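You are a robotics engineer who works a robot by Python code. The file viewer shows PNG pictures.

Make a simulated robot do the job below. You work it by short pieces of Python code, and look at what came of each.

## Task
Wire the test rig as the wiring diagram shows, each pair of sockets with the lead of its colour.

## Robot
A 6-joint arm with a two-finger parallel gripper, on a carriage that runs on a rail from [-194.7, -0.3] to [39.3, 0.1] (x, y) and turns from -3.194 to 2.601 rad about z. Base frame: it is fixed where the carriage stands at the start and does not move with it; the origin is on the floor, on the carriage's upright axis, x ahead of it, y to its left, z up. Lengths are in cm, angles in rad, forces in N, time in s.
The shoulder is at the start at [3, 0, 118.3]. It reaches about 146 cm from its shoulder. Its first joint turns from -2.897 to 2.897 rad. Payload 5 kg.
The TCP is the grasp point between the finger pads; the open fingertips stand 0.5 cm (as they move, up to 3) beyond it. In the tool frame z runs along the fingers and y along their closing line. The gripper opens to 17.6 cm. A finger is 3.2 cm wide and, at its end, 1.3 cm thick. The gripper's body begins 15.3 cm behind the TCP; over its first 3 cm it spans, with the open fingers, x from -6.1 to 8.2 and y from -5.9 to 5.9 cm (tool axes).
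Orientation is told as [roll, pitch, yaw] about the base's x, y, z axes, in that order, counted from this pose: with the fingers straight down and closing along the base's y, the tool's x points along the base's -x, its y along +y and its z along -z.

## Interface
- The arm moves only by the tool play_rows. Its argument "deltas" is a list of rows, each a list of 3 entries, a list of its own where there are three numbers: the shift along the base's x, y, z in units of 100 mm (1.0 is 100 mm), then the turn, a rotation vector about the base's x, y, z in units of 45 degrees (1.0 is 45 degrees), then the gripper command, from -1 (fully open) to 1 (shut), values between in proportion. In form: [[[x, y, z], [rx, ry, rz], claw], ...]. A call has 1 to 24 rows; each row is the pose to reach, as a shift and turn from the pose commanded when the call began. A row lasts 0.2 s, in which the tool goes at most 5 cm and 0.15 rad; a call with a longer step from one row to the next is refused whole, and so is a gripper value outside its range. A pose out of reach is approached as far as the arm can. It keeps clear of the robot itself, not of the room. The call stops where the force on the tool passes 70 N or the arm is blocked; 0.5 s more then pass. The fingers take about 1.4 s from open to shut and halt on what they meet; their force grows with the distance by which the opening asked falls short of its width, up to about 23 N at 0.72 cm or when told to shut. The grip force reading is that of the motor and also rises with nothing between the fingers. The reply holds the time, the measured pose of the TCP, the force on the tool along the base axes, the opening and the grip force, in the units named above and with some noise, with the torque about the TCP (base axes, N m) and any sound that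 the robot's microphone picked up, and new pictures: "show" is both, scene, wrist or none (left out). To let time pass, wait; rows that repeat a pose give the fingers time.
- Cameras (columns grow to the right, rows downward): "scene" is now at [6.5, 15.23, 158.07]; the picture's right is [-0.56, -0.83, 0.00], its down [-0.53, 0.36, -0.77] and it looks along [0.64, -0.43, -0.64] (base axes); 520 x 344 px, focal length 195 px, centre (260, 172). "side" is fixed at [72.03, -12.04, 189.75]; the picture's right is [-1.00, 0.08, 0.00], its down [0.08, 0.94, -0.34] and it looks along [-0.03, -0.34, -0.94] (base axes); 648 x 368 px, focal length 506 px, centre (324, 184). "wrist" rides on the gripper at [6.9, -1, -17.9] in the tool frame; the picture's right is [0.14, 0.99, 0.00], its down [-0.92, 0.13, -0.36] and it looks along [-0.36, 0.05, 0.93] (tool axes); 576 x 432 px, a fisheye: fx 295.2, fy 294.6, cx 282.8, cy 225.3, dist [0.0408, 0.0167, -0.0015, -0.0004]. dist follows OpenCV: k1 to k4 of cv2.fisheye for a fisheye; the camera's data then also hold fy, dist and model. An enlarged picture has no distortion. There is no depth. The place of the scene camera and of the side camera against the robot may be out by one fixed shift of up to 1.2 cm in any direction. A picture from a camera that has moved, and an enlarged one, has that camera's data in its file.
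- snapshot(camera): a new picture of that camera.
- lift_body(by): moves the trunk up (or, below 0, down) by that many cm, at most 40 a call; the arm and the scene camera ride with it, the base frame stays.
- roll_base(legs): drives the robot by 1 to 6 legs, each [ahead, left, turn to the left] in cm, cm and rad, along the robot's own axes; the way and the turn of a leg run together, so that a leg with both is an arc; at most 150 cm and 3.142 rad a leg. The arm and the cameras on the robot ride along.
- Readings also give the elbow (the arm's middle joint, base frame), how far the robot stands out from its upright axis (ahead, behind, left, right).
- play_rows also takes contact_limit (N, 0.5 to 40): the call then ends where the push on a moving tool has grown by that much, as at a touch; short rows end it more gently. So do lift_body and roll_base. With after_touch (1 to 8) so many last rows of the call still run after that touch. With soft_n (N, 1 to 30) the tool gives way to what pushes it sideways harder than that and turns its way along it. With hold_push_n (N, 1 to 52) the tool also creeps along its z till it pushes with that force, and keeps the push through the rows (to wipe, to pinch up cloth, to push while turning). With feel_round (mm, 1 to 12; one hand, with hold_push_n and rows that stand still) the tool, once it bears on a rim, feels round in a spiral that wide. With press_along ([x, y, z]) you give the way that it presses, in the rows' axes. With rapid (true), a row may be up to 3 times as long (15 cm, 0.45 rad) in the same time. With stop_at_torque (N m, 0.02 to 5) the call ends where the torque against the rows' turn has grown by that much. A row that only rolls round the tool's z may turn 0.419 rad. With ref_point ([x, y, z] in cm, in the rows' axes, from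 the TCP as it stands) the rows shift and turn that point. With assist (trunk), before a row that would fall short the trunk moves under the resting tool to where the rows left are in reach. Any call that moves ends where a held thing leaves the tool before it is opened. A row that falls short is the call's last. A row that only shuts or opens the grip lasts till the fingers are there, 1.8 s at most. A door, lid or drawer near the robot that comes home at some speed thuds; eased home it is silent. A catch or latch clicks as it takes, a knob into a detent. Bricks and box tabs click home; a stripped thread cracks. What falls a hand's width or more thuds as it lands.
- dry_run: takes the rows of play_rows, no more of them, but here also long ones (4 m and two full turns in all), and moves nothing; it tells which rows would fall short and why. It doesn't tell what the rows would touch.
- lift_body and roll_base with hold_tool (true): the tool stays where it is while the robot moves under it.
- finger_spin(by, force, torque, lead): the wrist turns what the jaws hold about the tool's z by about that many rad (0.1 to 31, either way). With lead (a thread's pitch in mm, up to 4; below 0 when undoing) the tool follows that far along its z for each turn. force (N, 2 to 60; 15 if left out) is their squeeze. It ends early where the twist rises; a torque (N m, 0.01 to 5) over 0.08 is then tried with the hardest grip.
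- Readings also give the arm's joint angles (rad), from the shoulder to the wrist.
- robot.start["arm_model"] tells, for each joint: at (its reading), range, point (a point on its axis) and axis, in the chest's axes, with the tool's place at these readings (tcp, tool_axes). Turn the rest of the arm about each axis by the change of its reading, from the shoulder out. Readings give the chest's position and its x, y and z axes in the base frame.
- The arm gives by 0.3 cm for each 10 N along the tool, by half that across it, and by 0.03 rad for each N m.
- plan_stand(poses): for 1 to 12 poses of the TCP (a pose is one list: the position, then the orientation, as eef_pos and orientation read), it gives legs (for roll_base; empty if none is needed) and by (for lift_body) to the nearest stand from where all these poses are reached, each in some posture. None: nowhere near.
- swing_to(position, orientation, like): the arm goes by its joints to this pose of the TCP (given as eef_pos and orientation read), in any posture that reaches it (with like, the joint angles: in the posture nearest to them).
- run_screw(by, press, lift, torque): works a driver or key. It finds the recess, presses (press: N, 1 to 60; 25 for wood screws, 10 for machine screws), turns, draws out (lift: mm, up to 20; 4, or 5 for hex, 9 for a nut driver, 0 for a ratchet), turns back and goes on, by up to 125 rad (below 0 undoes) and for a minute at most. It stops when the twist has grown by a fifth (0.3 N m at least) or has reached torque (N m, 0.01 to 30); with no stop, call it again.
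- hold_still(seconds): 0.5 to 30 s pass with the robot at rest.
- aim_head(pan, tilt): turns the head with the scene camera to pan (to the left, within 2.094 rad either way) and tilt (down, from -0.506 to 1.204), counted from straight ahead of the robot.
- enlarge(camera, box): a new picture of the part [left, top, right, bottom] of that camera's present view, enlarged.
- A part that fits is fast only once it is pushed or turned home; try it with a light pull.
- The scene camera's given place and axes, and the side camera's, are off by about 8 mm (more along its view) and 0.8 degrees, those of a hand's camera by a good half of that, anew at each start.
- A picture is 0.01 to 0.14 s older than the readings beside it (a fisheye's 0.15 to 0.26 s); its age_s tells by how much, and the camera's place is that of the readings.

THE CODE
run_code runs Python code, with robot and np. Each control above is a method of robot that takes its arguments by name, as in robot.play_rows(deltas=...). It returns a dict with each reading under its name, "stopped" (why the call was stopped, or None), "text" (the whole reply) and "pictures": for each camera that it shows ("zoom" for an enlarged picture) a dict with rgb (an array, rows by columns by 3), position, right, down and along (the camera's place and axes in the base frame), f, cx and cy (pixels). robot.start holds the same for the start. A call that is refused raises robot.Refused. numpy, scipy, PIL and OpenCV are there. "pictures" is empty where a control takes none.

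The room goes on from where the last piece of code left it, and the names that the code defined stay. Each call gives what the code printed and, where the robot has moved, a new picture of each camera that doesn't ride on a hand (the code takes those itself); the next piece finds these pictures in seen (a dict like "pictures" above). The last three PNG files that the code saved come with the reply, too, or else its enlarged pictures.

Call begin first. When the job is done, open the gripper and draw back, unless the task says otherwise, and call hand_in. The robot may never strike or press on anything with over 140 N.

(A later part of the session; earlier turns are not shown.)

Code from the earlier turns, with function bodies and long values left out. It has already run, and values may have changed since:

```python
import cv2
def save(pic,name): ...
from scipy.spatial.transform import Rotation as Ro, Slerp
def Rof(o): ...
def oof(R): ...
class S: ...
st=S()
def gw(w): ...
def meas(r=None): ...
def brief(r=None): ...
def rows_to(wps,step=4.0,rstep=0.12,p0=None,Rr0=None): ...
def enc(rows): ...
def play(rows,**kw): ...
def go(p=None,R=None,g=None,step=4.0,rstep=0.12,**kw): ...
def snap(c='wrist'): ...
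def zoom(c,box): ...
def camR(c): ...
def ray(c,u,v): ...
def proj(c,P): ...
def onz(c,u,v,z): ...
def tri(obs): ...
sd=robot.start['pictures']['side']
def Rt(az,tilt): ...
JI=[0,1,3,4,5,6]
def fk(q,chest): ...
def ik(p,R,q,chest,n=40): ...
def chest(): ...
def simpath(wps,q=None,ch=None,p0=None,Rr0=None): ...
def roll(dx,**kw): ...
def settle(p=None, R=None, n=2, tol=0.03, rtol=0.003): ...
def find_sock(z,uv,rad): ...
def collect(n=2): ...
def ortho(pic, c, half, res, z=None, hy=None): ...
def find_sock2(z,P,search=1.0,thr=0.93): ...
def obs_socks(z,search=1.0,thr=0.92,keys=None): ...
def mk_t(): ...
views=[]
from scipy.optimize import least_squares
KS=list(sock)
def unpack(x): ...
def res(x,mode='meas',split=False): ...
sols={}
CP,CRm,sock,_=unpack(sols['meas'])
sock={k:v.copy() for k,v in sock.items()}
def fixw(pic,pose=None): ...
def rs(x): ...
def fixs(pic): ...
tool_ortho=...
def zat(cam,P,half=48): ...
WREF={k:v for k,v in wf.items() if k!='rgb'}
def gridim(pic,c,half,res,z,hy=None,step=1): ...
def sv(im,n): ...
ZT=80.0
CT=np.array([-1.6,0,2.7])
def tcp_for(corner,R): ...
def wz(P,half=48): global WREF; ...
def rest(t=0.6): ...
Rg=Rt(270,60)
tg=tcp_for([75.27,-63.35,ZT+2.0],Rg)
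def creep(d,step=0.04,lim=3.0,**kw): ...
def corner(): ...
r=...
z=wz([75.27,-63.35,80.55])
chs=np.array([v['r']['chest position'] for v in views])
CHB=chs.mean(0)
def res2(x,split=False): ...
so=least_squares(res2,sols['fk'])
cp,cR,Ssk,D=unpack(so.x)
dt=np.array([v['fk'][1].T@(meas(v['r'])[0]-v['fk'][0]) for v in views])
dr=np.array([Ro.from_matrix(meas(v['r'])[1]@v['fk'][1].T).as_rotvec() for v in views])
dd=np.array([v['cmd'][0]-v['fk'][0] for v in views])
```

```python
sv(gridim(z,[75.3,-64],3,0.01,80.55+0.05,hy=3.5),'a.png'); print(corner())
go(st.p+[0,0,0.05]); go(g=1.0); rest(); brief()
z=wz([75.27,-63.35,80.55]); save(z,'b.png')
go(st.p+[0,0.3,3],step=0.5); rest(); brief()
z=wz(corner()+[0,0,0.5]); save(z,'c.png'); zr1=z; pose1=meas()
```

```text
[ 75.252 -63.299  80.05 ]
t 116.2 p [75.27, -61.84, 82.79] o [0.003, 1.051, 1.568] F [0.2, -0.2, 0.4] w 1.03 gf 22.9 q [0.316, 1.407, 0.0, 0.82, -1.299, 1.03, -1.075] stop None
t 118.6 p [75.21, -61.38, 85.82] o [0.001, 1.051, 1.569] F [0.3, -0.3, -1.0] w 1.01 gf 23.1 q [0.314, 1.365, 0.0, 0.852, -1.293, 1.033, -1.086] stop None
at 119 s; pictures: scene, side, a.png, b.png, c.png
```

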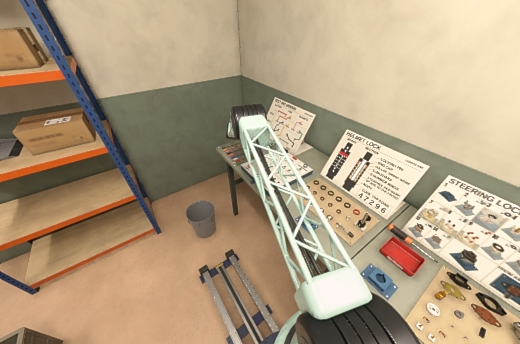

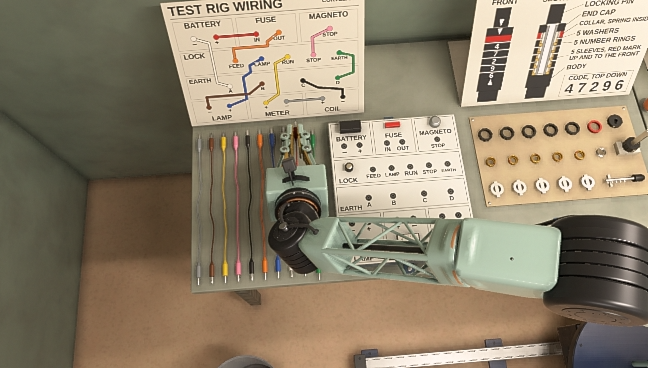

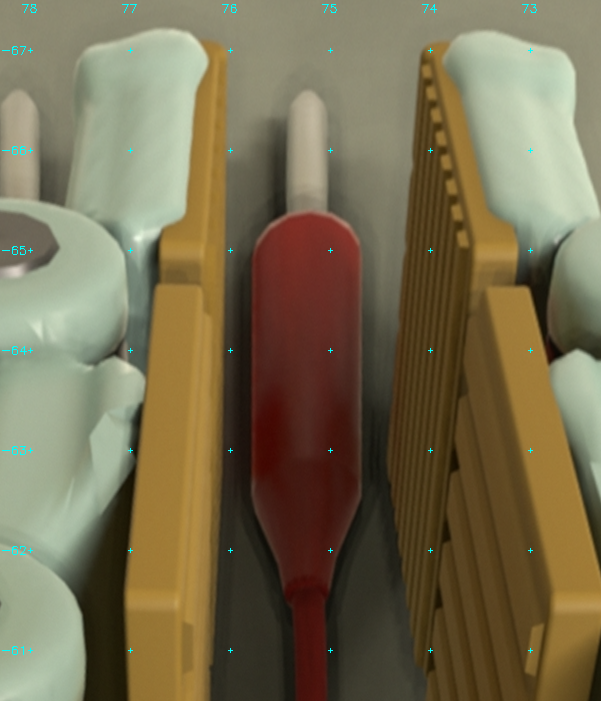

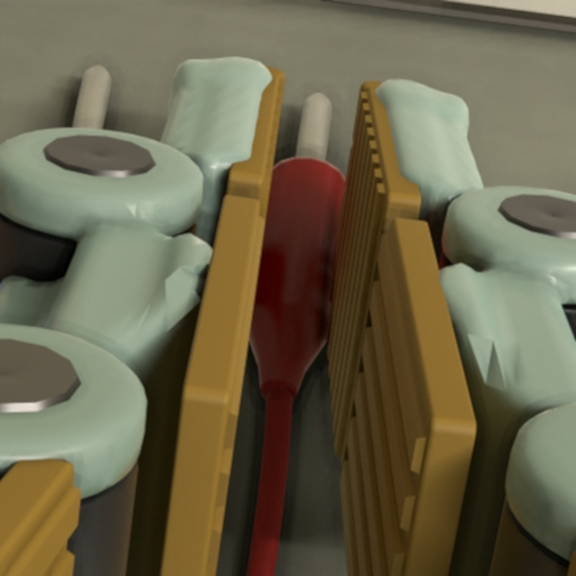

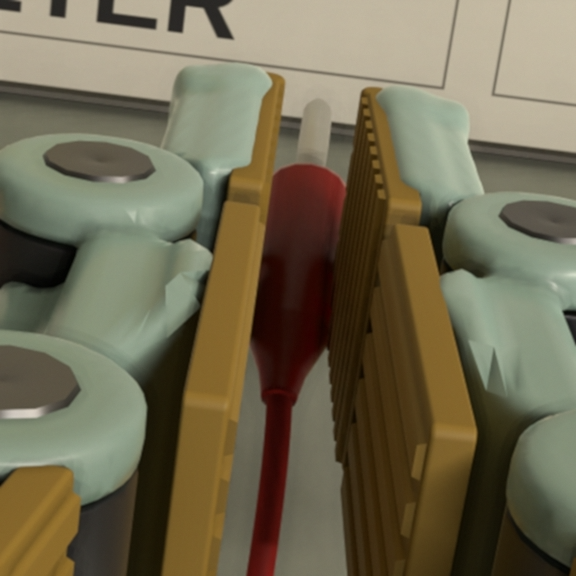

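```python
def goc(c,R=None,**kw):
    R=st.R if R is None else R
    return go(tcp_for(c,R),R,**kw)
def wpc(c,R): return (tcp_for(c,R),R,st.g)
play(rows_to([wpc([75.2,-58,90],Rg),wpc([75.2,-50,99],Rg),wpc([75.2,-43,106],Rg)],2.0)); rest(); brief()
robot.aim_head(pan=-0.5,tilt=0.6)
sc=snap('scene'); SCN=sc
def scz(P,half=40):
    sc=snap('scene'); uv=proj(sc,np.array(P,float)); hx=half*520/344
    u=np.clip(uv[0],hx,520-hx); v=np.clip(uv[1],half,344-half); return zoom('scene',[u-hx,v-half,u+hx,v+half])
save(scz([75,-40,95]),'a.png'); save(snap(),'b.png'); save(zat('side',[75,-40,90],100),'c.png')
```

```text
t 123.2 p [75.24, -41.53, 108.75] o [0.0, 1.042, 1.572] F [0.0, 0.5, -0.1] w 1.01 gf 22.7 q [0.124, 1.04, 0.0, 1.105, -1.169, 1.194, -1.11] stop None
at 124 s; pictures: scene, side, a.png, b.png, c.png
```

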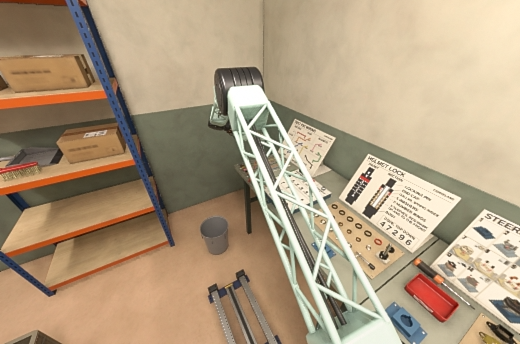

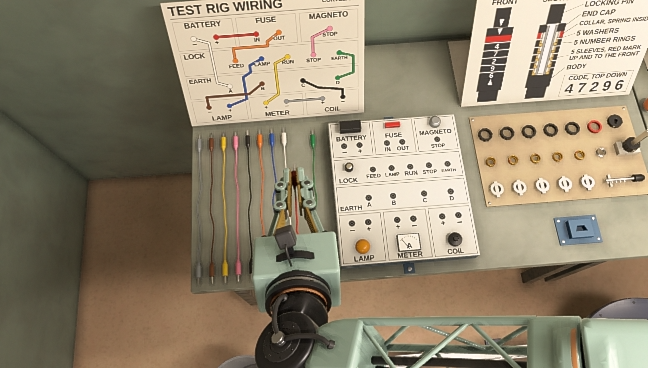

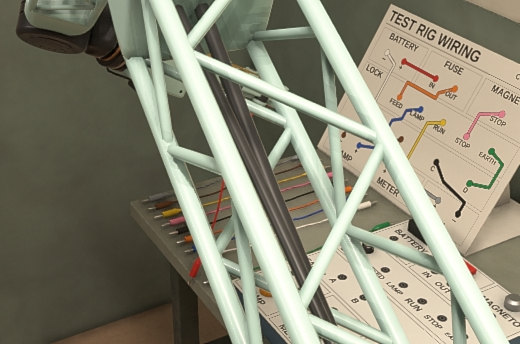

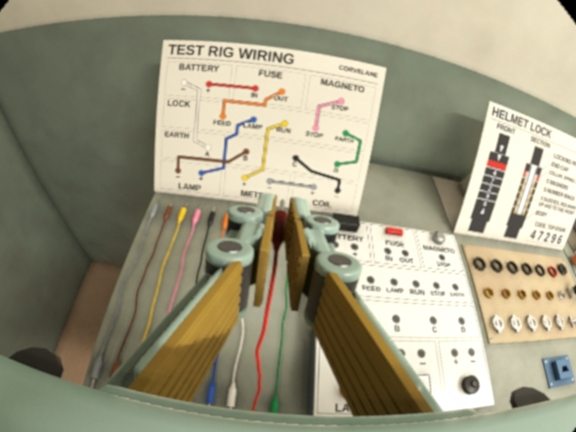

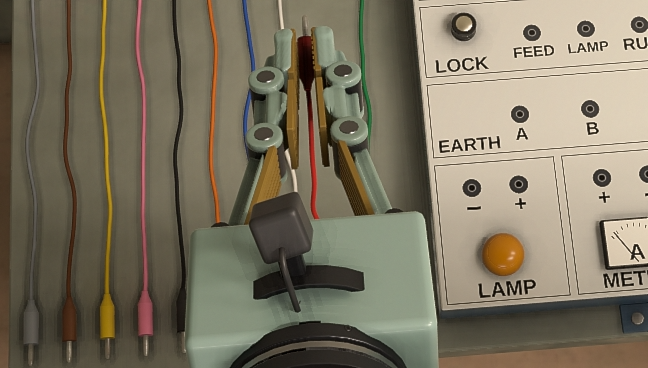

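```python
wps=[wpc([75.2,-41,118],Rg),wpc([70,-41,120],Rt(270,15)),wpc([66,-43,120],Rt(270,-30))]
print(simpath([w[:2] for w in wps]))
play(rows_to(wps,2.0,0.08)); rest(2); brief()
save(scz([66,-40,106],45),'a.png'); save(snap(),'b.png'); save(zat('side',[66,-40,105],100),'c.png')
```

```text
{'q': array([ 0.604,  1.289,  0.   , -0.007,  0.485,  2.12 , -1.98 ]), 'margin': array([ 2.258,  0.771, -0.042,  1.7  , -0.113,  0.947]), 'minq6': np.float64(1.2132890111570345), 'err': np.float64(2.305784324217137), 'dq': np.float64(0.33488688103437747)}
OFF TARGET time_s: 130.7
eef_pos: [66.44, -44.85, 121.73]
orientation: [-0.006, -0.363, 1.574]
wrist_force: [0.2, 0.8, -0.5]
ft_torque: [-0.03, 0.0, -0.02]
gripper_width: 1.01
grasp_force: 22.7
joint angles: [0.557, 1.21, 0.0, 0.113, 0.34, 1.991, -2.019]
elbow: [28.69, -33.25, 136.93]
out of reach, approached as far as the arm can: row 2 (row 2: joint 5 at its end (1 is at the shoulder); short by 0.5 cm and 0.087 rad)
joints allow a turn about the tool's z of: [5.061, -0.873]
trunk travel left (down, up): [-15.0, 20.0]
robot x, y, heading: [-27.18, 0.33, -0.001]
stands out: [100.2, 190.5, 36.3, 62.7]
chest position: [-27.21, -0.04, 118.23]
chest axes: [[1.0, -0.0025, 0.0001], [0.0025, 1.0, 0.0], [-0.0001, 0.0, 1.0]]
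head pan, tilt: [-0.497, 0.599]
t 132.7 p [66.48, -44.86, 121.7] o [-0.006, -0.363, 1.574] F [0.4, -0.2, 0.4] w 1.01 gf 22.5 q [0.557, 1.21, 0.0, 0.112, 0.339, 1.991, -2.019] stop None
at 133 s; pictures: scene, side, a.png, b.png, c.png
```

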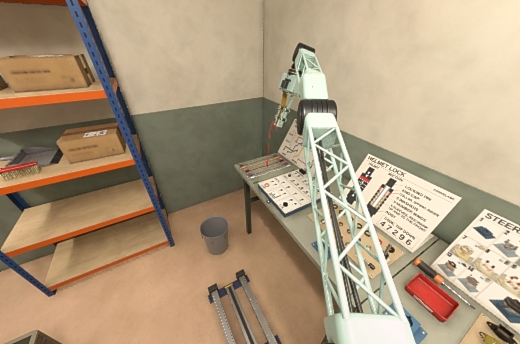

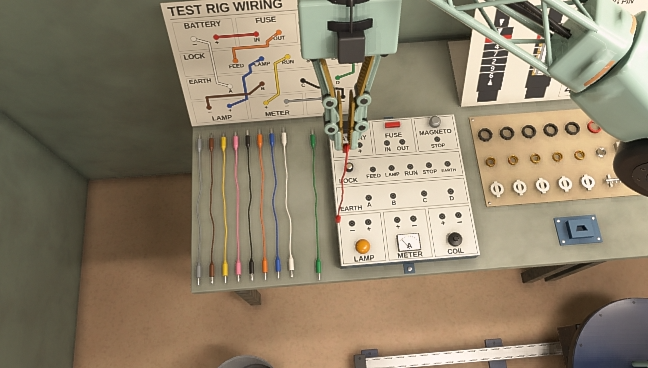

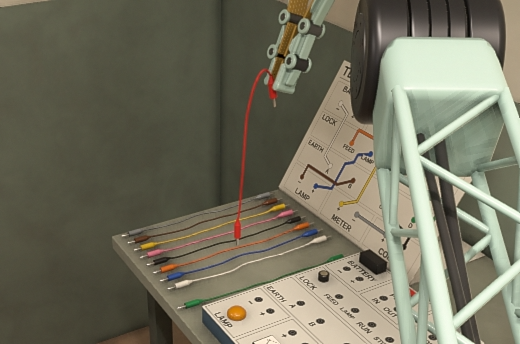

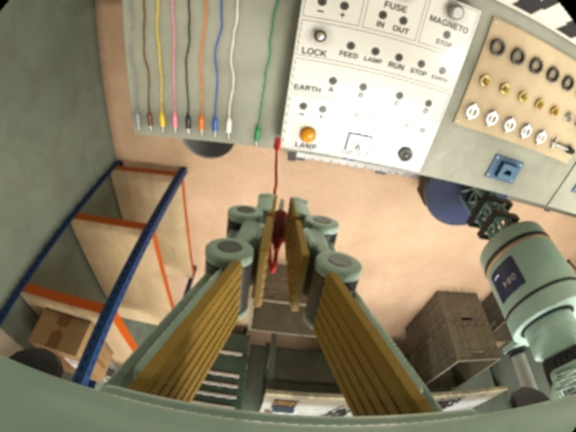

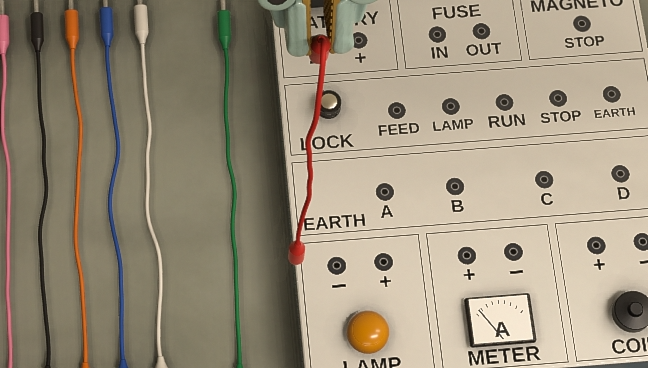

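```python
def safe(wps,step=2.5,rstep=0.09,minq6=0.2,**kw):
    s=simpath([w[:2] for w in wps])
    if s['margin'].min()<0.04 or s['err']>0.1 or s['minq6']<minq6:
        raise Exception('infeasible %s'%s)
    return play(rows_to(wps,step,rstep),**kw)
def axes_t(th):
    t=np.radians(th); return np.array([np.cos(t),0,np.sin(t)]),np.array([np.sin(t),0,-np.cos(t)])  # plug direction, 'up' at the grasp (tool frame)
TOOL=(np.zeros(3),np.eye(3))
HBOX=[236,176,332,272]
def handpic(): return fixw(zoom('wrist',HBOX),TOOL)
def hand_ortho(z,th=60,h=0.5,res=0.01,grid=True):
    d,u=axes_t(th); s=np.arange(4.6,-2.6,-res); y=np.arange(-1.2,1.2,res); Y,Sg=np.meshgrid(y,s)
    P=CT+h*u+Sg[...,None]*d+Y[...,None]*np.array([0,1.,0]); uv=proj(z,P).astype(np.float32)
    im=cv2.remap(np.asarray(z['rgb']).astype(np.uint8),uv[...,0],uv[...,1],cv2.INTER_CUBIC)
    if grid:
        for a in np.arange(-2.5,4.6,0.5):
            v=int(round((4.6-a)/res)); cv2.putText(im,'%.1f'%a,(0,v+4),0,0.4,(0,0,255),1)
            for b in (-0.5,0,0.5): cv2.drawMarker(im,(int(round((b+1.2)/res)),v),(0,255,255),cv2.MARKER_CROSS,5,1)
    return im
h1=handpic()
sv(np.hstack([hand_ortho(fixw(zr1,TOOL)),hand_ortho(h1)]),'a.png')
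sc=snap('scene'); c=corner(); uv=proj(sc,c); z=zoom('scene',[uv[0]-43,uv[1]-29,uv[0]+43,uv[1]+29]); 
sv(tool_ortho(z,0,-7,3,-3,8,0.015),'b.png')
wn=fixw(snap()); print('hanging tip',tri([(wn,277,137),(fixs(sd),337.5,222)]),c)
```

```text
hanging tip [ 67.789 -38.347  93.925] [ 66.488 -42.406 119.744]
at 133 s; pictures: a.png, b.png
```

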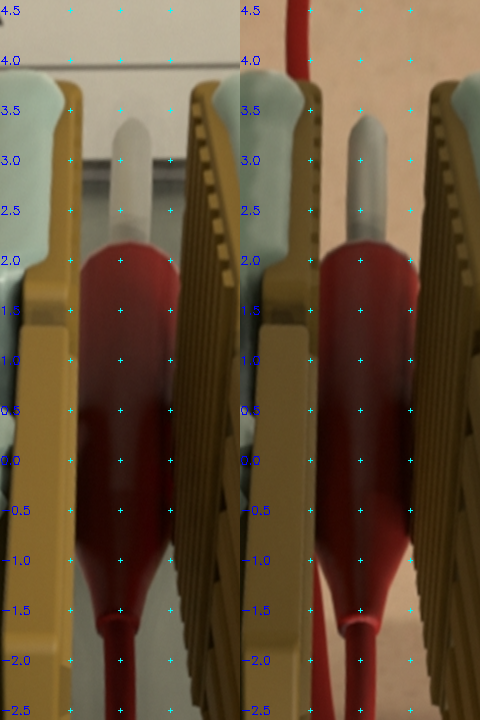

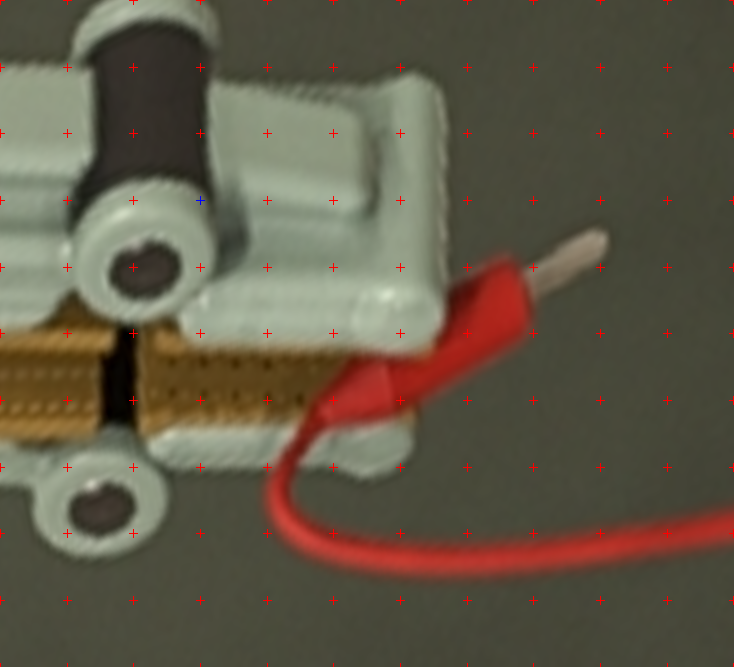

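```python
def set_tip(s,y,h=0.5,th=60):
    d,u=axes_t(th); st.tip=CT+h*u+s*d+np.array([0,y,0]); st.th=th
set_tip(3.43,0.08)
def wpt(t,R): return (np.array(t,float)-R@st.tip,R,st.g)
def tipw():
    p,R=meas(); return p+R@st.tip
Ri=Rt(90,-30)
wps=[wpt([62,-43,112],Rt(270,-20)),wpt([62,-43,112],Rt(225,-15)),wpt([62,-43,112],Rt(180,-15)),wpt([62,-43,112],Rt(135,-20)),wpt([61,-42,110],Ri)]
print(simpath([w[:2] for w in wps]))
safe(wps); rest(2.5); brief(); print(tipw())
save(scz([62,-44,98],40),'a.png'); save(snap(),'b.png'); save(zat('side',[61,-45,90],100),'c.png')
```

```text
{'q': array([ 0.265,  1.729,  0.   , -1.083, -0.657,  2.23 ,  0.826]), 'margin': array([ 2.286,  0.33 , -1.199,  2.206, -0.289,  1.046]), 'minq6': np.float64(2.1589293848338595), 'err': np.float64(5.813570840537327e-05), 'dq': np.float64(0.14244145840481512)}
Traceback (most recent call last):
  File "code25", line 11, in <module>
    safe(wps); rest(2.5); brief(); print(tipw())
    ~~~~^^^^^
  File "code24", line 5, in safe
    raise Exception('infeasible %s'%s)
Exception: infeasible {'q': array([ 0.265,  1.729,  0.   , -1.083, -0.657,  2.23 ,  0.826]), 'margin': array([ 2.286,  0.33 , -1.199,  2.206, -0.289,  1.046]), 'minq6': np.float64(2.1589293848338595), 'err': np.float64(5.813570840537327e-05), 'dq': np.float64(0.14244145840481512)}
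at 133 s; pictures: none, as the robot has not moved
```

```python
def ik(p,R,q,chest,n=40):
    q=np.array(q,float)
    for _ in range(n):
        P,Rr,J,_p=fk(q,chest); e=np.r_[p-P,30*Ro.from_matrix(R@Rr.T).as_rotvec()]
        if np.linalg.norm(e)<1e-3: break
        Jw=J.copy(); Jw[3:]*=30
        d=np.linalg.solve(Jw.T@Jw+0.05*np.eye(6),Jw.T@e); d*=min(1,0.3/np.abs(d).max()); q[JI]+=d; q[3]=max(q[3],0.03)
    return q,np.linalg.norm(e)
wps=[wpt([60,-42,114],Rt(270,-5)),wpt([58,-42,112],Rt(225,-12)),wpt([60,-42,112],Rt(180,-15)),wpt([61,-42,112],Rt(135,-20)),wpt([61,-42,109],Ri)]
print(simpath([w[:2] for w in wps]))
safe(wps); rest(2.5); brief(); print(tipw())
save(scz([62,-44,98],40),'a.png'); save(snap(),'b.png'); save(zat('side',[61,-45,90],100),'c.png')
```

```text
{'q': array([ 0.264,  1.92 ,  0.   ,  0.03 , -1.184,  2.592,  0.143]), 'margin': array([ 2.311,  0.14 , -0.005,  1.679, -0.804,  1.096]), 'minq6': np.float64(2.3343570504982125), 'err': np.float64(66.29940472417339), 'dq': np.float64(0.1520093109930265)}
Traceback (most recent call last):
  File "code26", line 12, in <module>
    safe(wps); rest(2.5); brief(); print(tipw())
    ~~~~^^^^^
  File "code24", line 5, in safe
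    raise Exception('infeasible %s'%s)
Exception: infeasible {'q': array([ 0.264,  1.92 ,  0.   ,  0.03 , -1.184,  2.592,  0.143]), 'margin': array([ 2.311,  0.14 , -0.005,  1.679, -0.804,  1.096]), 'minq6': np.float64(2.3343570504982125), 'err': np.float64(66.29940472417339), 'dq': np.float64(0.1520093109930265)}
at 133 s; pictures: none, as the robot has not moved
```

```python
def ik(p,R,q,chest,n=40):
    q=np.array(q,float); q[3]=max(q[3],0.2)
    for _ in range(n):
        P,Rr,J,_p=fk(q,chest); e=np.r_[p-P,30*Ro.from_matrix(R@Rr.T).as_rotvec()]
        if np.linalg.norm(e)<1e-3: break
        Jw=J.copy(); Jw[3:]*=30
        d=np.linalg.solve(Jw.T@Jw+0.05*np.eye(6),Jw.T@e); d*=min(1,0.3/np.abs(d).max()); q[JI]+=d; q[3]=max(q[3],0.2)
    return q,np.linalg.norm(e)
print(simpath([w[:2] for w in wps]))
r=play(rows_to([wpt([63,-41,115],Rt(270,-15))],0.7,0.03)); brief(); print(r['text'])
```

```text
{'q': array([ 0.265,  0.717,  0.   ,  1.42 , -0.631,  0.958,  1.665]), 'margin': array([2.311, 1.072, 0.584, 2.232, 0.324, 0.889]), 'minq6': np.float64(0.7026130933087656), 'err': np.float64(0.0009398628927436101), 'dq': np.float64(0.18200689976958706)}
t 134.9 p [63.12, -42.11, 120.44] o [0.0, -0.263, 1.571] F [-0.1, -0.8, 0.2] w 1.01 gf 22.6 q [0.522, 0.904, 0.0, 0.813, 0.227, 1.56, -2.114] stop None
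time_s: 134.9
eef_pos: [63.12, -42.11, 120.44]
orientation: [0.0, -0.263, 1.571]
wrist_force: [-0.1, -0.8, 0.2]
ft_torque: [-0.01, 0.0, 0.02]
gripper_width: 1.01
grasp_force: 22.6
joint angles: [0.522, 0.904, 0.0, 0.813, 0.227, 1.56, -2.114]
elbow: [22.46, -27.06, 155.15]
joints allow a turn about the tool's z of: [5.061, -0.873]
trunk travel left (down, up): [-15.0, 20.0]
robot x, y, heading: [-27.18, 0.33, -0.001]
stands out: [96.5, 190.5, 36.2, 57.0]
chest position: [-27.26, -0.09, 118.32]
chest axes: [[1.0, -0.0026, 0.0], [0.0026, 1.0, 0.0001], [0.0, -0.0001, 1.0]]
head pan, tilt: [-0.497, 0.599]
at 135 s; pictures: scene, side
```

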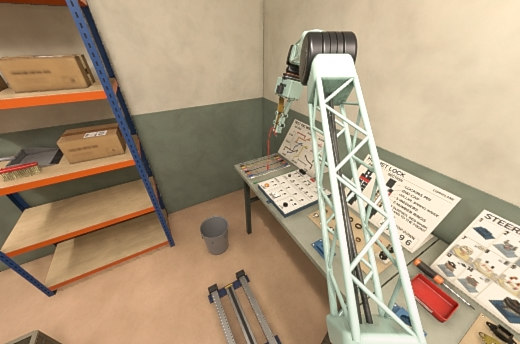

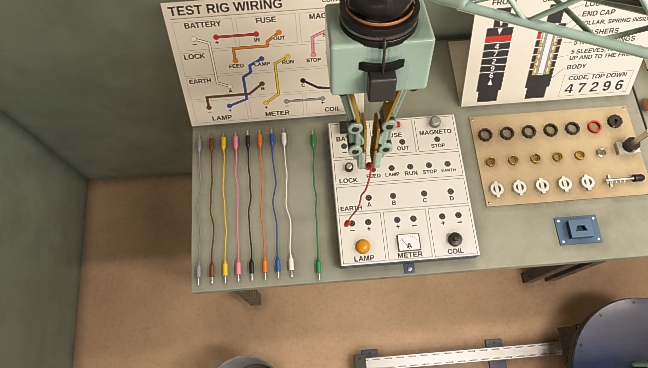

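```python
wps=[wpt([61,-42,114],Rt(225,-15)),wpt([61,-42,113],Rt(180,-15)),wpt([61,-42,113],Rt(135,-20)),wpt([61,-42,111],Ri)]
safe(wps); rest(4); brief(); print(tipw())
save(scz([62,-44,98],40),'a.png'); save(snap(),'b.png'); save(zat('side',[61,-45,90],100),'c.png')
```

```text
t 149.6 p [60.97, -39.8, 116.03] o [0.002, -0.523, -1.576] F [0.1, 0.1, 0.1] w 1.04 gf 22.5 q [0.262, 0.707, 0.0, 1.398, -0.618, 0.986, 1.648] stop None
[ 61.049 -42.033 111.061]
at 150 s; pictures: scene, side, a.png, b.png, c.png
```

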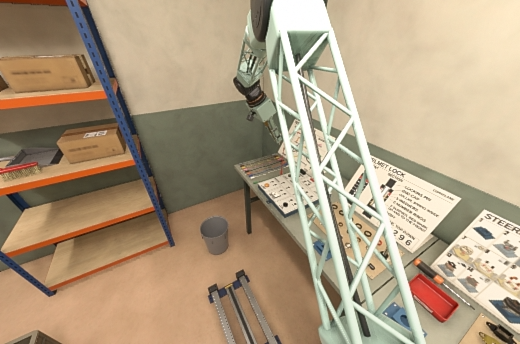

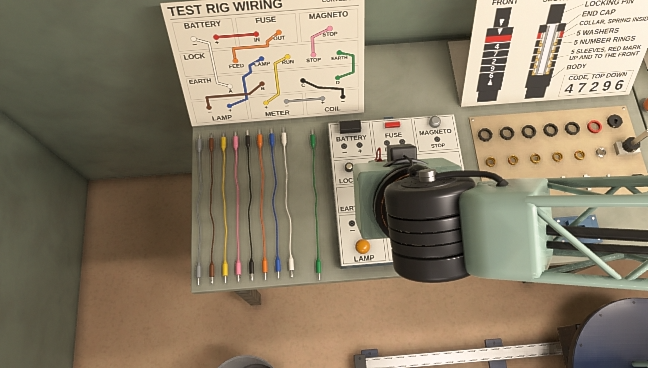

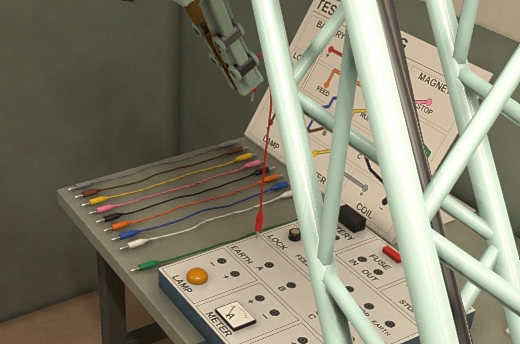

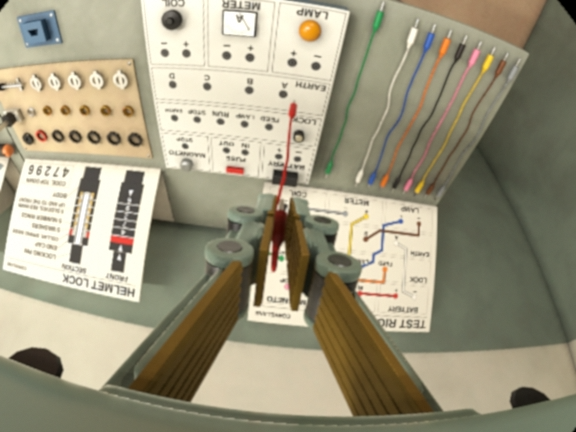

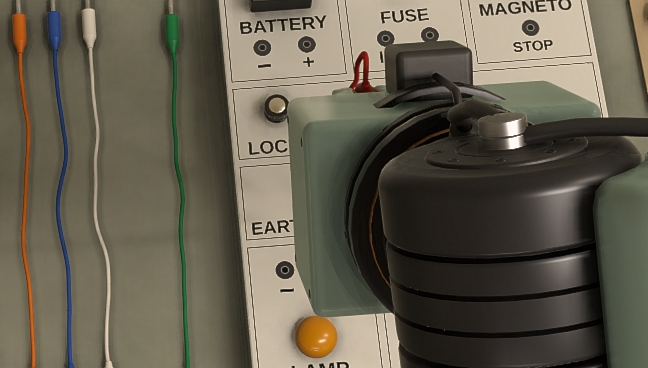

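```python
for i in range(2):
    wn=fixw(snap()); print(onz(wn,294,102,88.4))
off=np.array([-0.3,3.0,22.6])   # held tip minus hanging tip
path=[[61,-44.5,84.5],[60.5,-44.5,83.2],[58.5,-44.5,80.5],[55.5,-44.5,78.3],[50,-45,73.5]]
safe([wpt(np.array(q)+off,Ri) for q in path],0.5); rest(1); brief()
save(scz([55,-48,88],30),'a.png'); save(snap(),'b.png')
```

```text
[ 61.524 -44.851  88.4  ]
[ 61.524 -44.851  88.4  ]
t 159.6 p [49.78, -39.97, 101.06] o [0.002, -0.522, -1.576] F [-0.6, 0.3, -0.3] w 1.04 gf 22.4 q [0.3, 0.709, 0.0, 1.787, -0.873, 0.674, 1.979] stop None
at 160 s; pictures: scene, side, a.png, b.png
```

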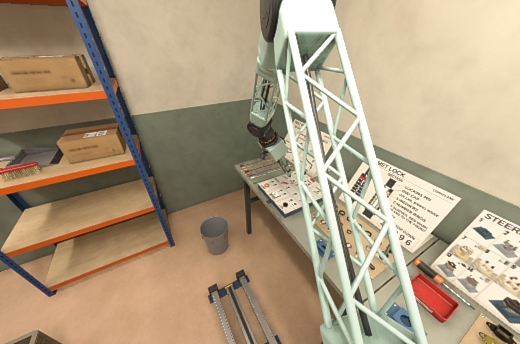

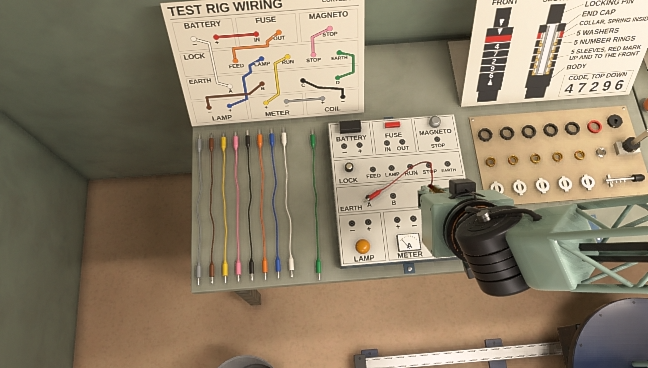

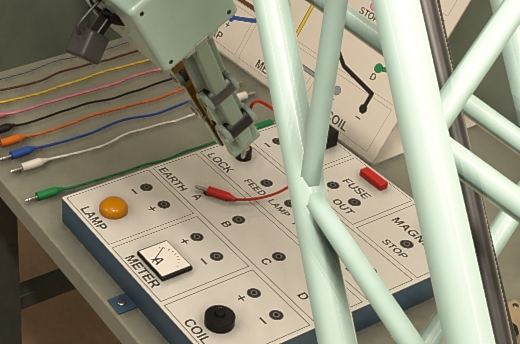

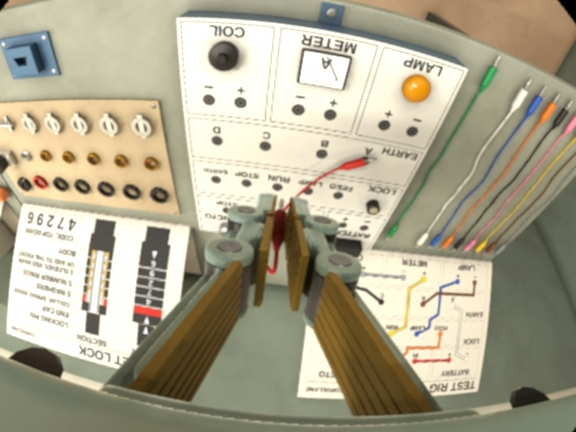

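```python
T=sock['IN']
safe([wpt([51,-52,96],Ri),wpt(T+[0,0,6],Ri),wpt(T+[0,0,2],Ri)],1.0); rest(1); brief(); print(tipw())
save(zat('side',[54,-52,84],80),'a.png'); save(snap(),'b.png'); save(wz(T),'c.png')
```

```text
t 166.7 p [54.26, -57.09, 90.67] o [0.005, -0.525, -1.572] F [-0.4, -0.5, 0.0] w 0.99 gf 22.4 q [0.471, 0.937, 0.0, 1.524, -0.885, 0.611, 1.82] stop None
[ 54.364 -59.332  85.705]
at 167 s; pictures: scene, side, a.png, b.png, c.png
```

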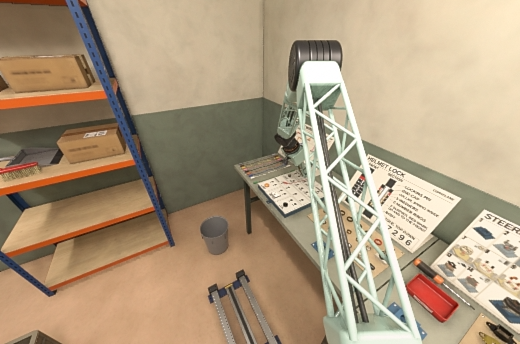

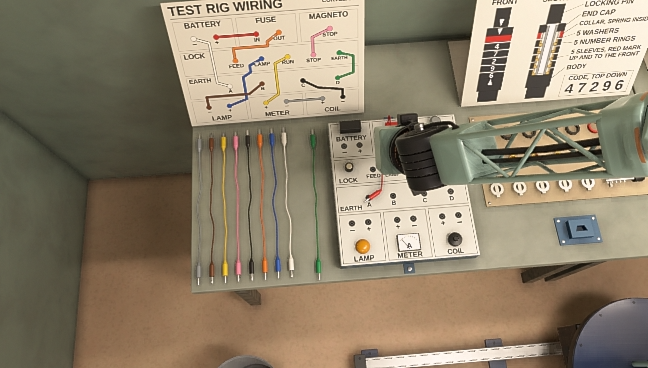

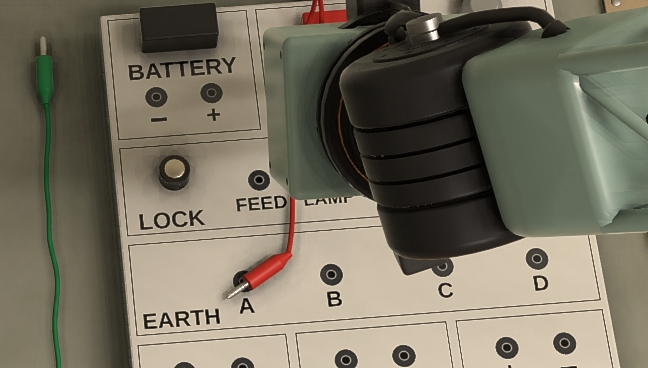

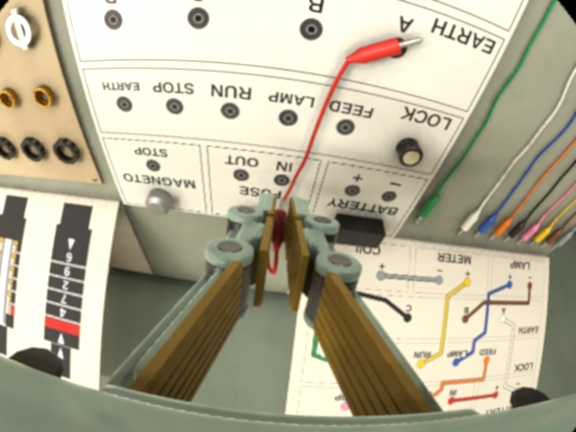

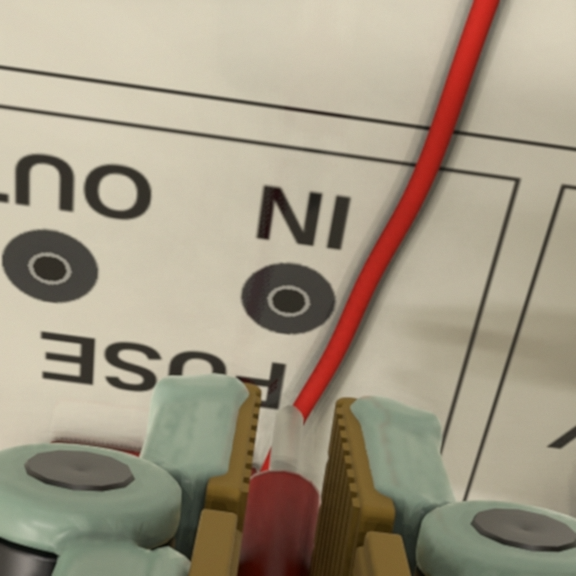

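```python
used=set()
def pnp(boxes=([200,110,370,280],[150,10,320,180],[280,10,450,180]),verbose=True):
    p0,R0_=meas(); ob=[]
    for b in boxes:
        z=fixw(zoom('wrist',b)); o=obs_socks(z,0.5,0.95,[k for k in KS if k not in used])
        for k in o: ob.append((k,camR(z)@ray(z,*o[k])))
    def rs(x):
        R=Ro.from_rotvec(x[3:]).as_matrix()@R0_; C=p0+x[:3]+R@CP; Rc=R@CRm; o=[]
        for k,u in ob:
            q=Rc.T@(sock[k]-C); o+=list(np.cross(q/np.linalg.norm(q),u)/0.0003)
        return np.r_[o,x[:3]/0.12,x[3:]/0.002]
    so=least_squares(rs,np.zeros(6),loss='soft_l1',f_scale=2); x=so.x
    if verbose: print('pnp n',len(set(k for k,_ in ob)),'rms %.2f'%(so.fun[:-6].std() if ob else 0),x[:3],x[3:]*1000)
    return p0+x[:3],Ro.from_rotvec(x[3:]).as_matrix()@R0_
def tip_err(T,**kw):
    p,R=pnp(**kw); t=p+R@st.tip; d=R@axes_t(st.th)[0]
    print('tip-socket',t-T,'dir',d); return t-T
h2=handpic(); sv(np.hstack([hand_ortho(h1),hand_ortho(h2)]),'a.png')
e=tip_err(T)
go(st.p-e+[0,0,0.5],step=0.4); rest(); e=tip_err(T)
go(st.p-e+[0,0,0.3],step=0.4); rest(); e=tip_err(T)
save(wz(T),'b.png')
```

```text
pnp n 9 rms 0.36 [0.013 0.08  0.109] [-0.343 -0.336  0.66 ]
tip-socket [ 0.212 -0.084  2.13 ] dir [ 0.005 -0.002 -1.   ]
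pnp n 7 rms 0.28 [-0.108 -0.048  0.052] [ 1.256  0.986 -0.108]
tip-socket [-0.037  0.035  0.434] dir [ 0.005 -0.002 -1.   ]
pnp n 7 rms 0.28 [-0.042 -0.032  0.001] [ 1.247  0.968 -0.126]
tip-socket [-0.031  0.021  0.223] dir [ 0.005 -0.002 -1.   ]
at 170 s; pictures: scene, side, a.png, b.png
```

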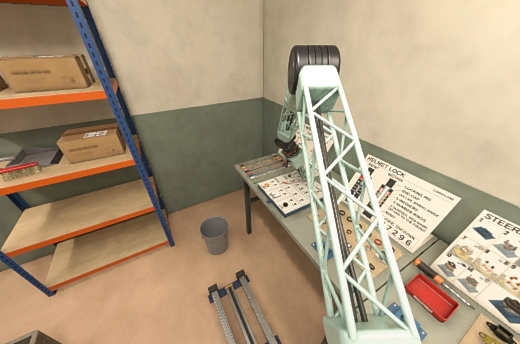

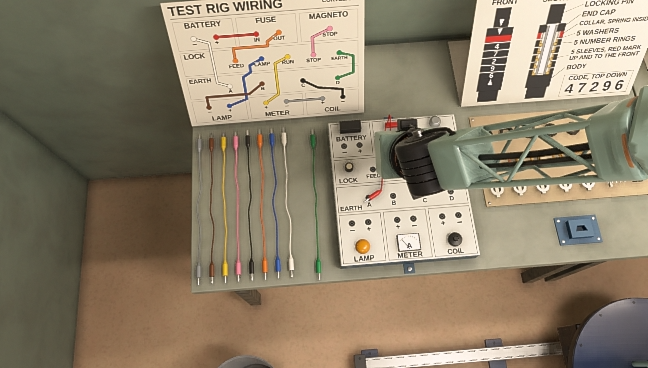

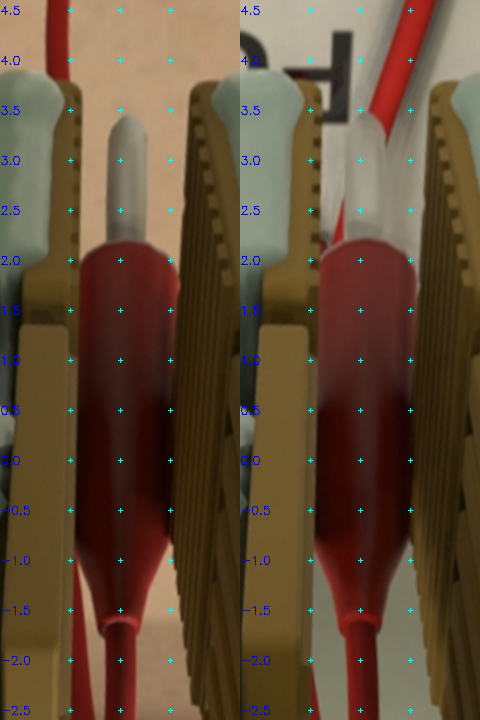

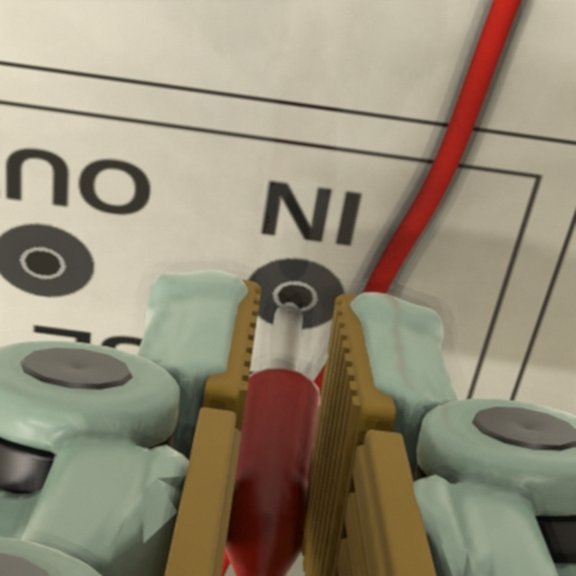

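```python
go(st.p+[0.03,-0.02,0]); 
def fkp(): return fk(st.r['joint angles'],CHB)[0]
def mf(t=0.6):
    rest(t); return np.array(st.r['mean force'])
f0=mf(); zf0=fkp()[2]-0.223; zc0=st.p[2]-0.223; print(f0)
for i in range(9):
    go(st.p+[0,0,-0.12]); f=mf(); print('cmd depth %.2f fk %.2f'%(zc0-st.p[2],zf0-fkp()[2]),f,st.r['text'].count('click'))
    if np.linalg.norm(f)>7: break
save(wz(T),'b.png'); h3=handpic(); sv(np.hstack([hand_ortho(h2),hand_ortho(h3)]),'a.png')
```

```text
[-0.03  0.08  0.13]
cmd depth -0.10 fk -0.02 [ 0.1   0.09 -0.22] 0
cmd depth 0.02 fk -0.02 [-0.06  0.03  0.02] 0
cmd depth 0.14 fk 0.06 [-0.38 -0.29  0.42] 0
cmd depth 0.26 fk 0.24 [-0.32  0.27  0.18] 0
cmd depth 0.38 fk 0.21 [ 0.09 -0.72  0.22] 0
cmd depth 0.50 fk 0.58 [ 1.52 -0.86  0.38] 0
cmd depth 0.62 fk 0.55 [ 0.76 -0.43  1.45] 0
cmd depth 0.74 fk 0.67 [ 1.77 -1.49  2.26] 0
cmd depth 0.86 fk 0.74 [ 1.05 -0.73  2.56] 0
at 181 s; pictures: scene, side, b.png, a.png
```

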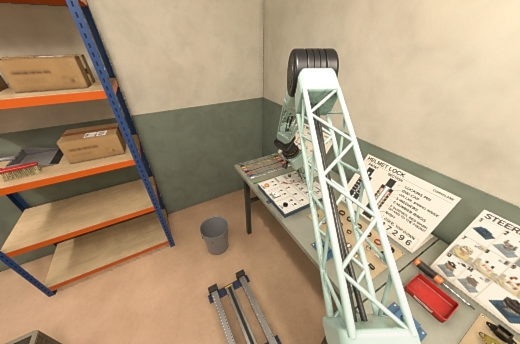

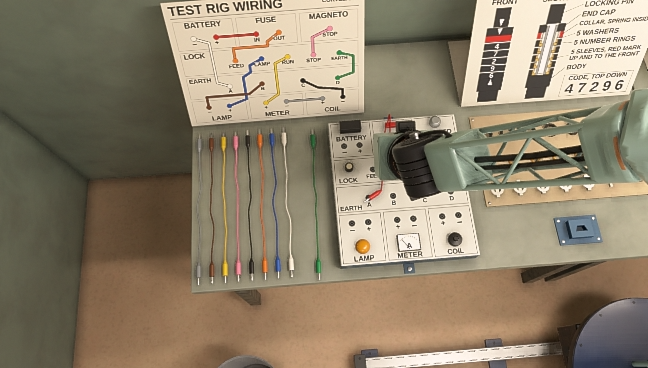

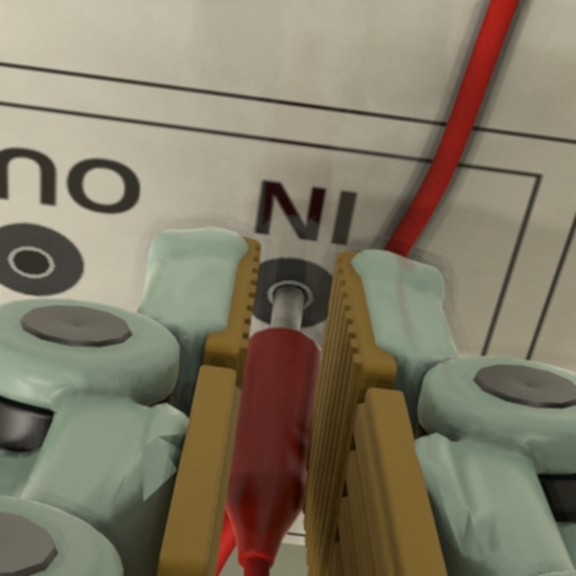

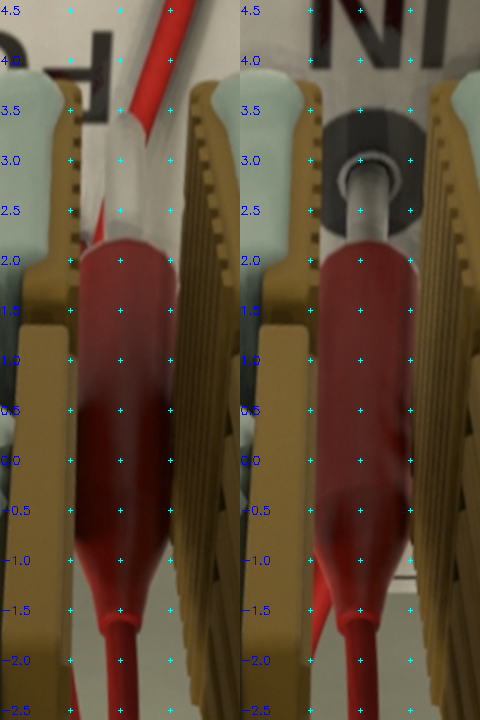

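```python
go(st.p+[0.02,-0.02,0])
for i in range(10):
    r=go(st.p+[0,0,-0.13]); f=mf(); print('cmd depth %.2f fk %.2f'%(zc0-st.p[2],zf0-fkp()[2]),f,[l for l in r['text'].split('\n') if 'sound' in l or 'click' in l])
    if np.linalg.norm(f)>13: break
tip_err(T)
save(wz(T),'b.png'); h4=handpic(); sv(np.hstack([hand_ortho(h3),hand_ortho(h4)]),'a.png')
```

```text
cmd depth 0.99 fk 0.87 [1.12 1.44 1.41] []
cmd depth 1.12 fk 1.04 [-0.25  1.2   1.66] []
cmd depth 1.25 fk 1.06 [-0.43 -0.21  2.77] []
cmd depth 1.38 fk 1.19 [-0.41 -0.33  3.92] []
cmd depth 1.51 fk 1.30 [-0.75 -0.66  5.61] []
cmd depth 1.64 fk 1.24 [0.05 1.22 6.43] []
cmd depth 1.77 fk 1.39 [-0.13  1.27  8.04] []
cmd depth 1.90 fk 1.69 [0.14 1.37 6.55] []
cmd depth 2.03 fk 1.64 [-0.44  1.56  6.64] []
cmd depth 2.16 fk 1.72 [-0.38  1.69  8.27] []
pnp n 6 rms 0.32 [-0.036  0.023  0.02 ] [ 0.533  1.832 -1.06 ]
tip-socket [ 0.063 -0.053 -1.639] dir [-0.    -0.002 -1.   ]
at 192 s; pictures: scene, side, b.png, a.png
```

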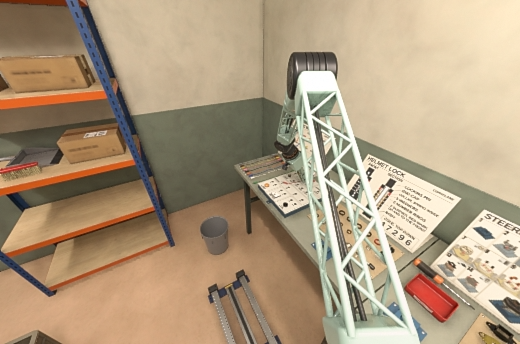

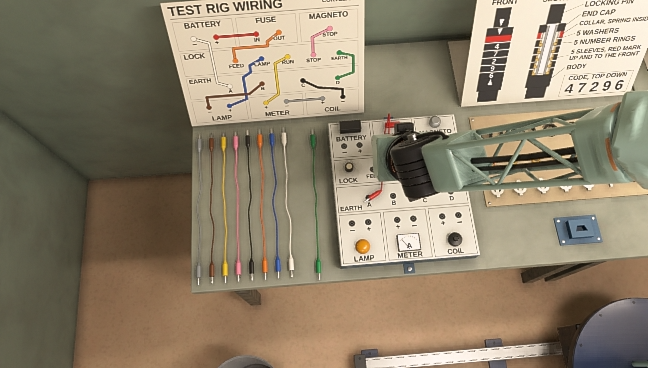

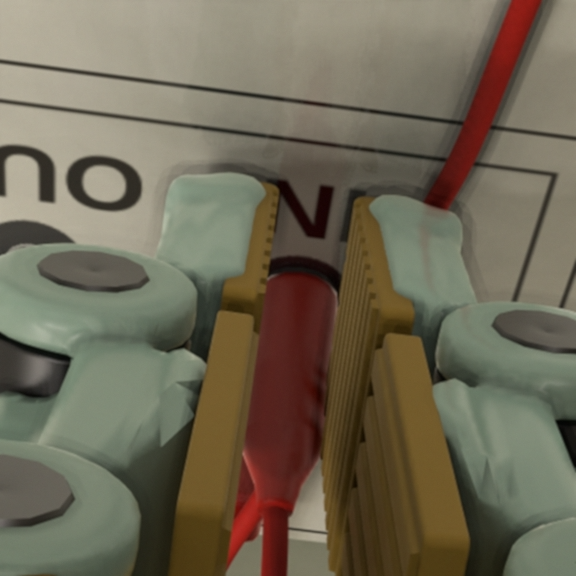

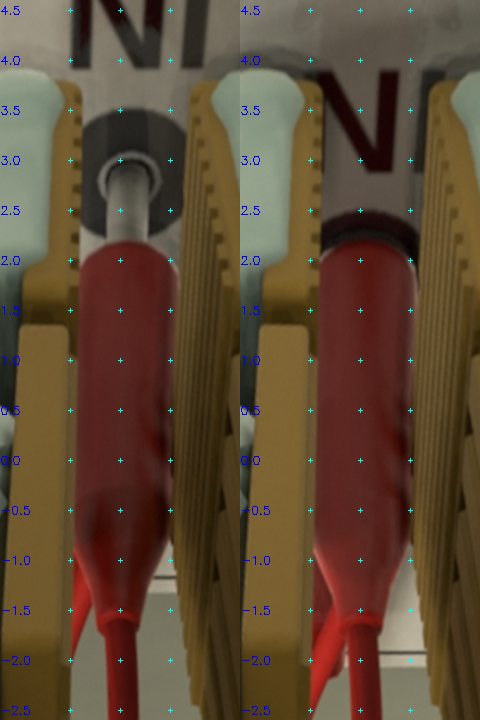

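```python
ims=[hand_ortho(h4)]
for i in range(6):
    r=go(st.p+[0,0,-0.12]); f=mf(); print('cmd depth %.2f fk %.2f'%(zc0-st.p[2],zf0-fkp()[2]),f,[l for l in r['text'].split('\n') if 'sound' in l or 'click' in l])
    ims.append(hand_ortho(handpic()))
    if np.linalg.norm(f)>16: break
tip_err(T)
sv(np.hstack(ims),'a.png')
```

```text
cmd depth 2.28 fk 1.89 [0.88 0.18 9.7 ] []
cmd depth 2.40 fk 1.86 [ 1.27 -0.28 11.97] []
cmd depth 2.52 fk 1.97 [-0.39  0.75 12.82] []
cmd depth 2.64 fk 1.93 [-1.33  1.24 15.35] []
cmd depth 2.76 fk 1.88 [-2.18  1.27 17.04] []
pnp n 7 rms 0.38 [-0.087  0.034  0.117] [ 0.009 -0.025  0.033]
tip-socket [ 0.091 -0.054 -1.751] dir [ 0.004 -0.006 -1.   ]
at 197 s; pictures: scene, side, a.png
```

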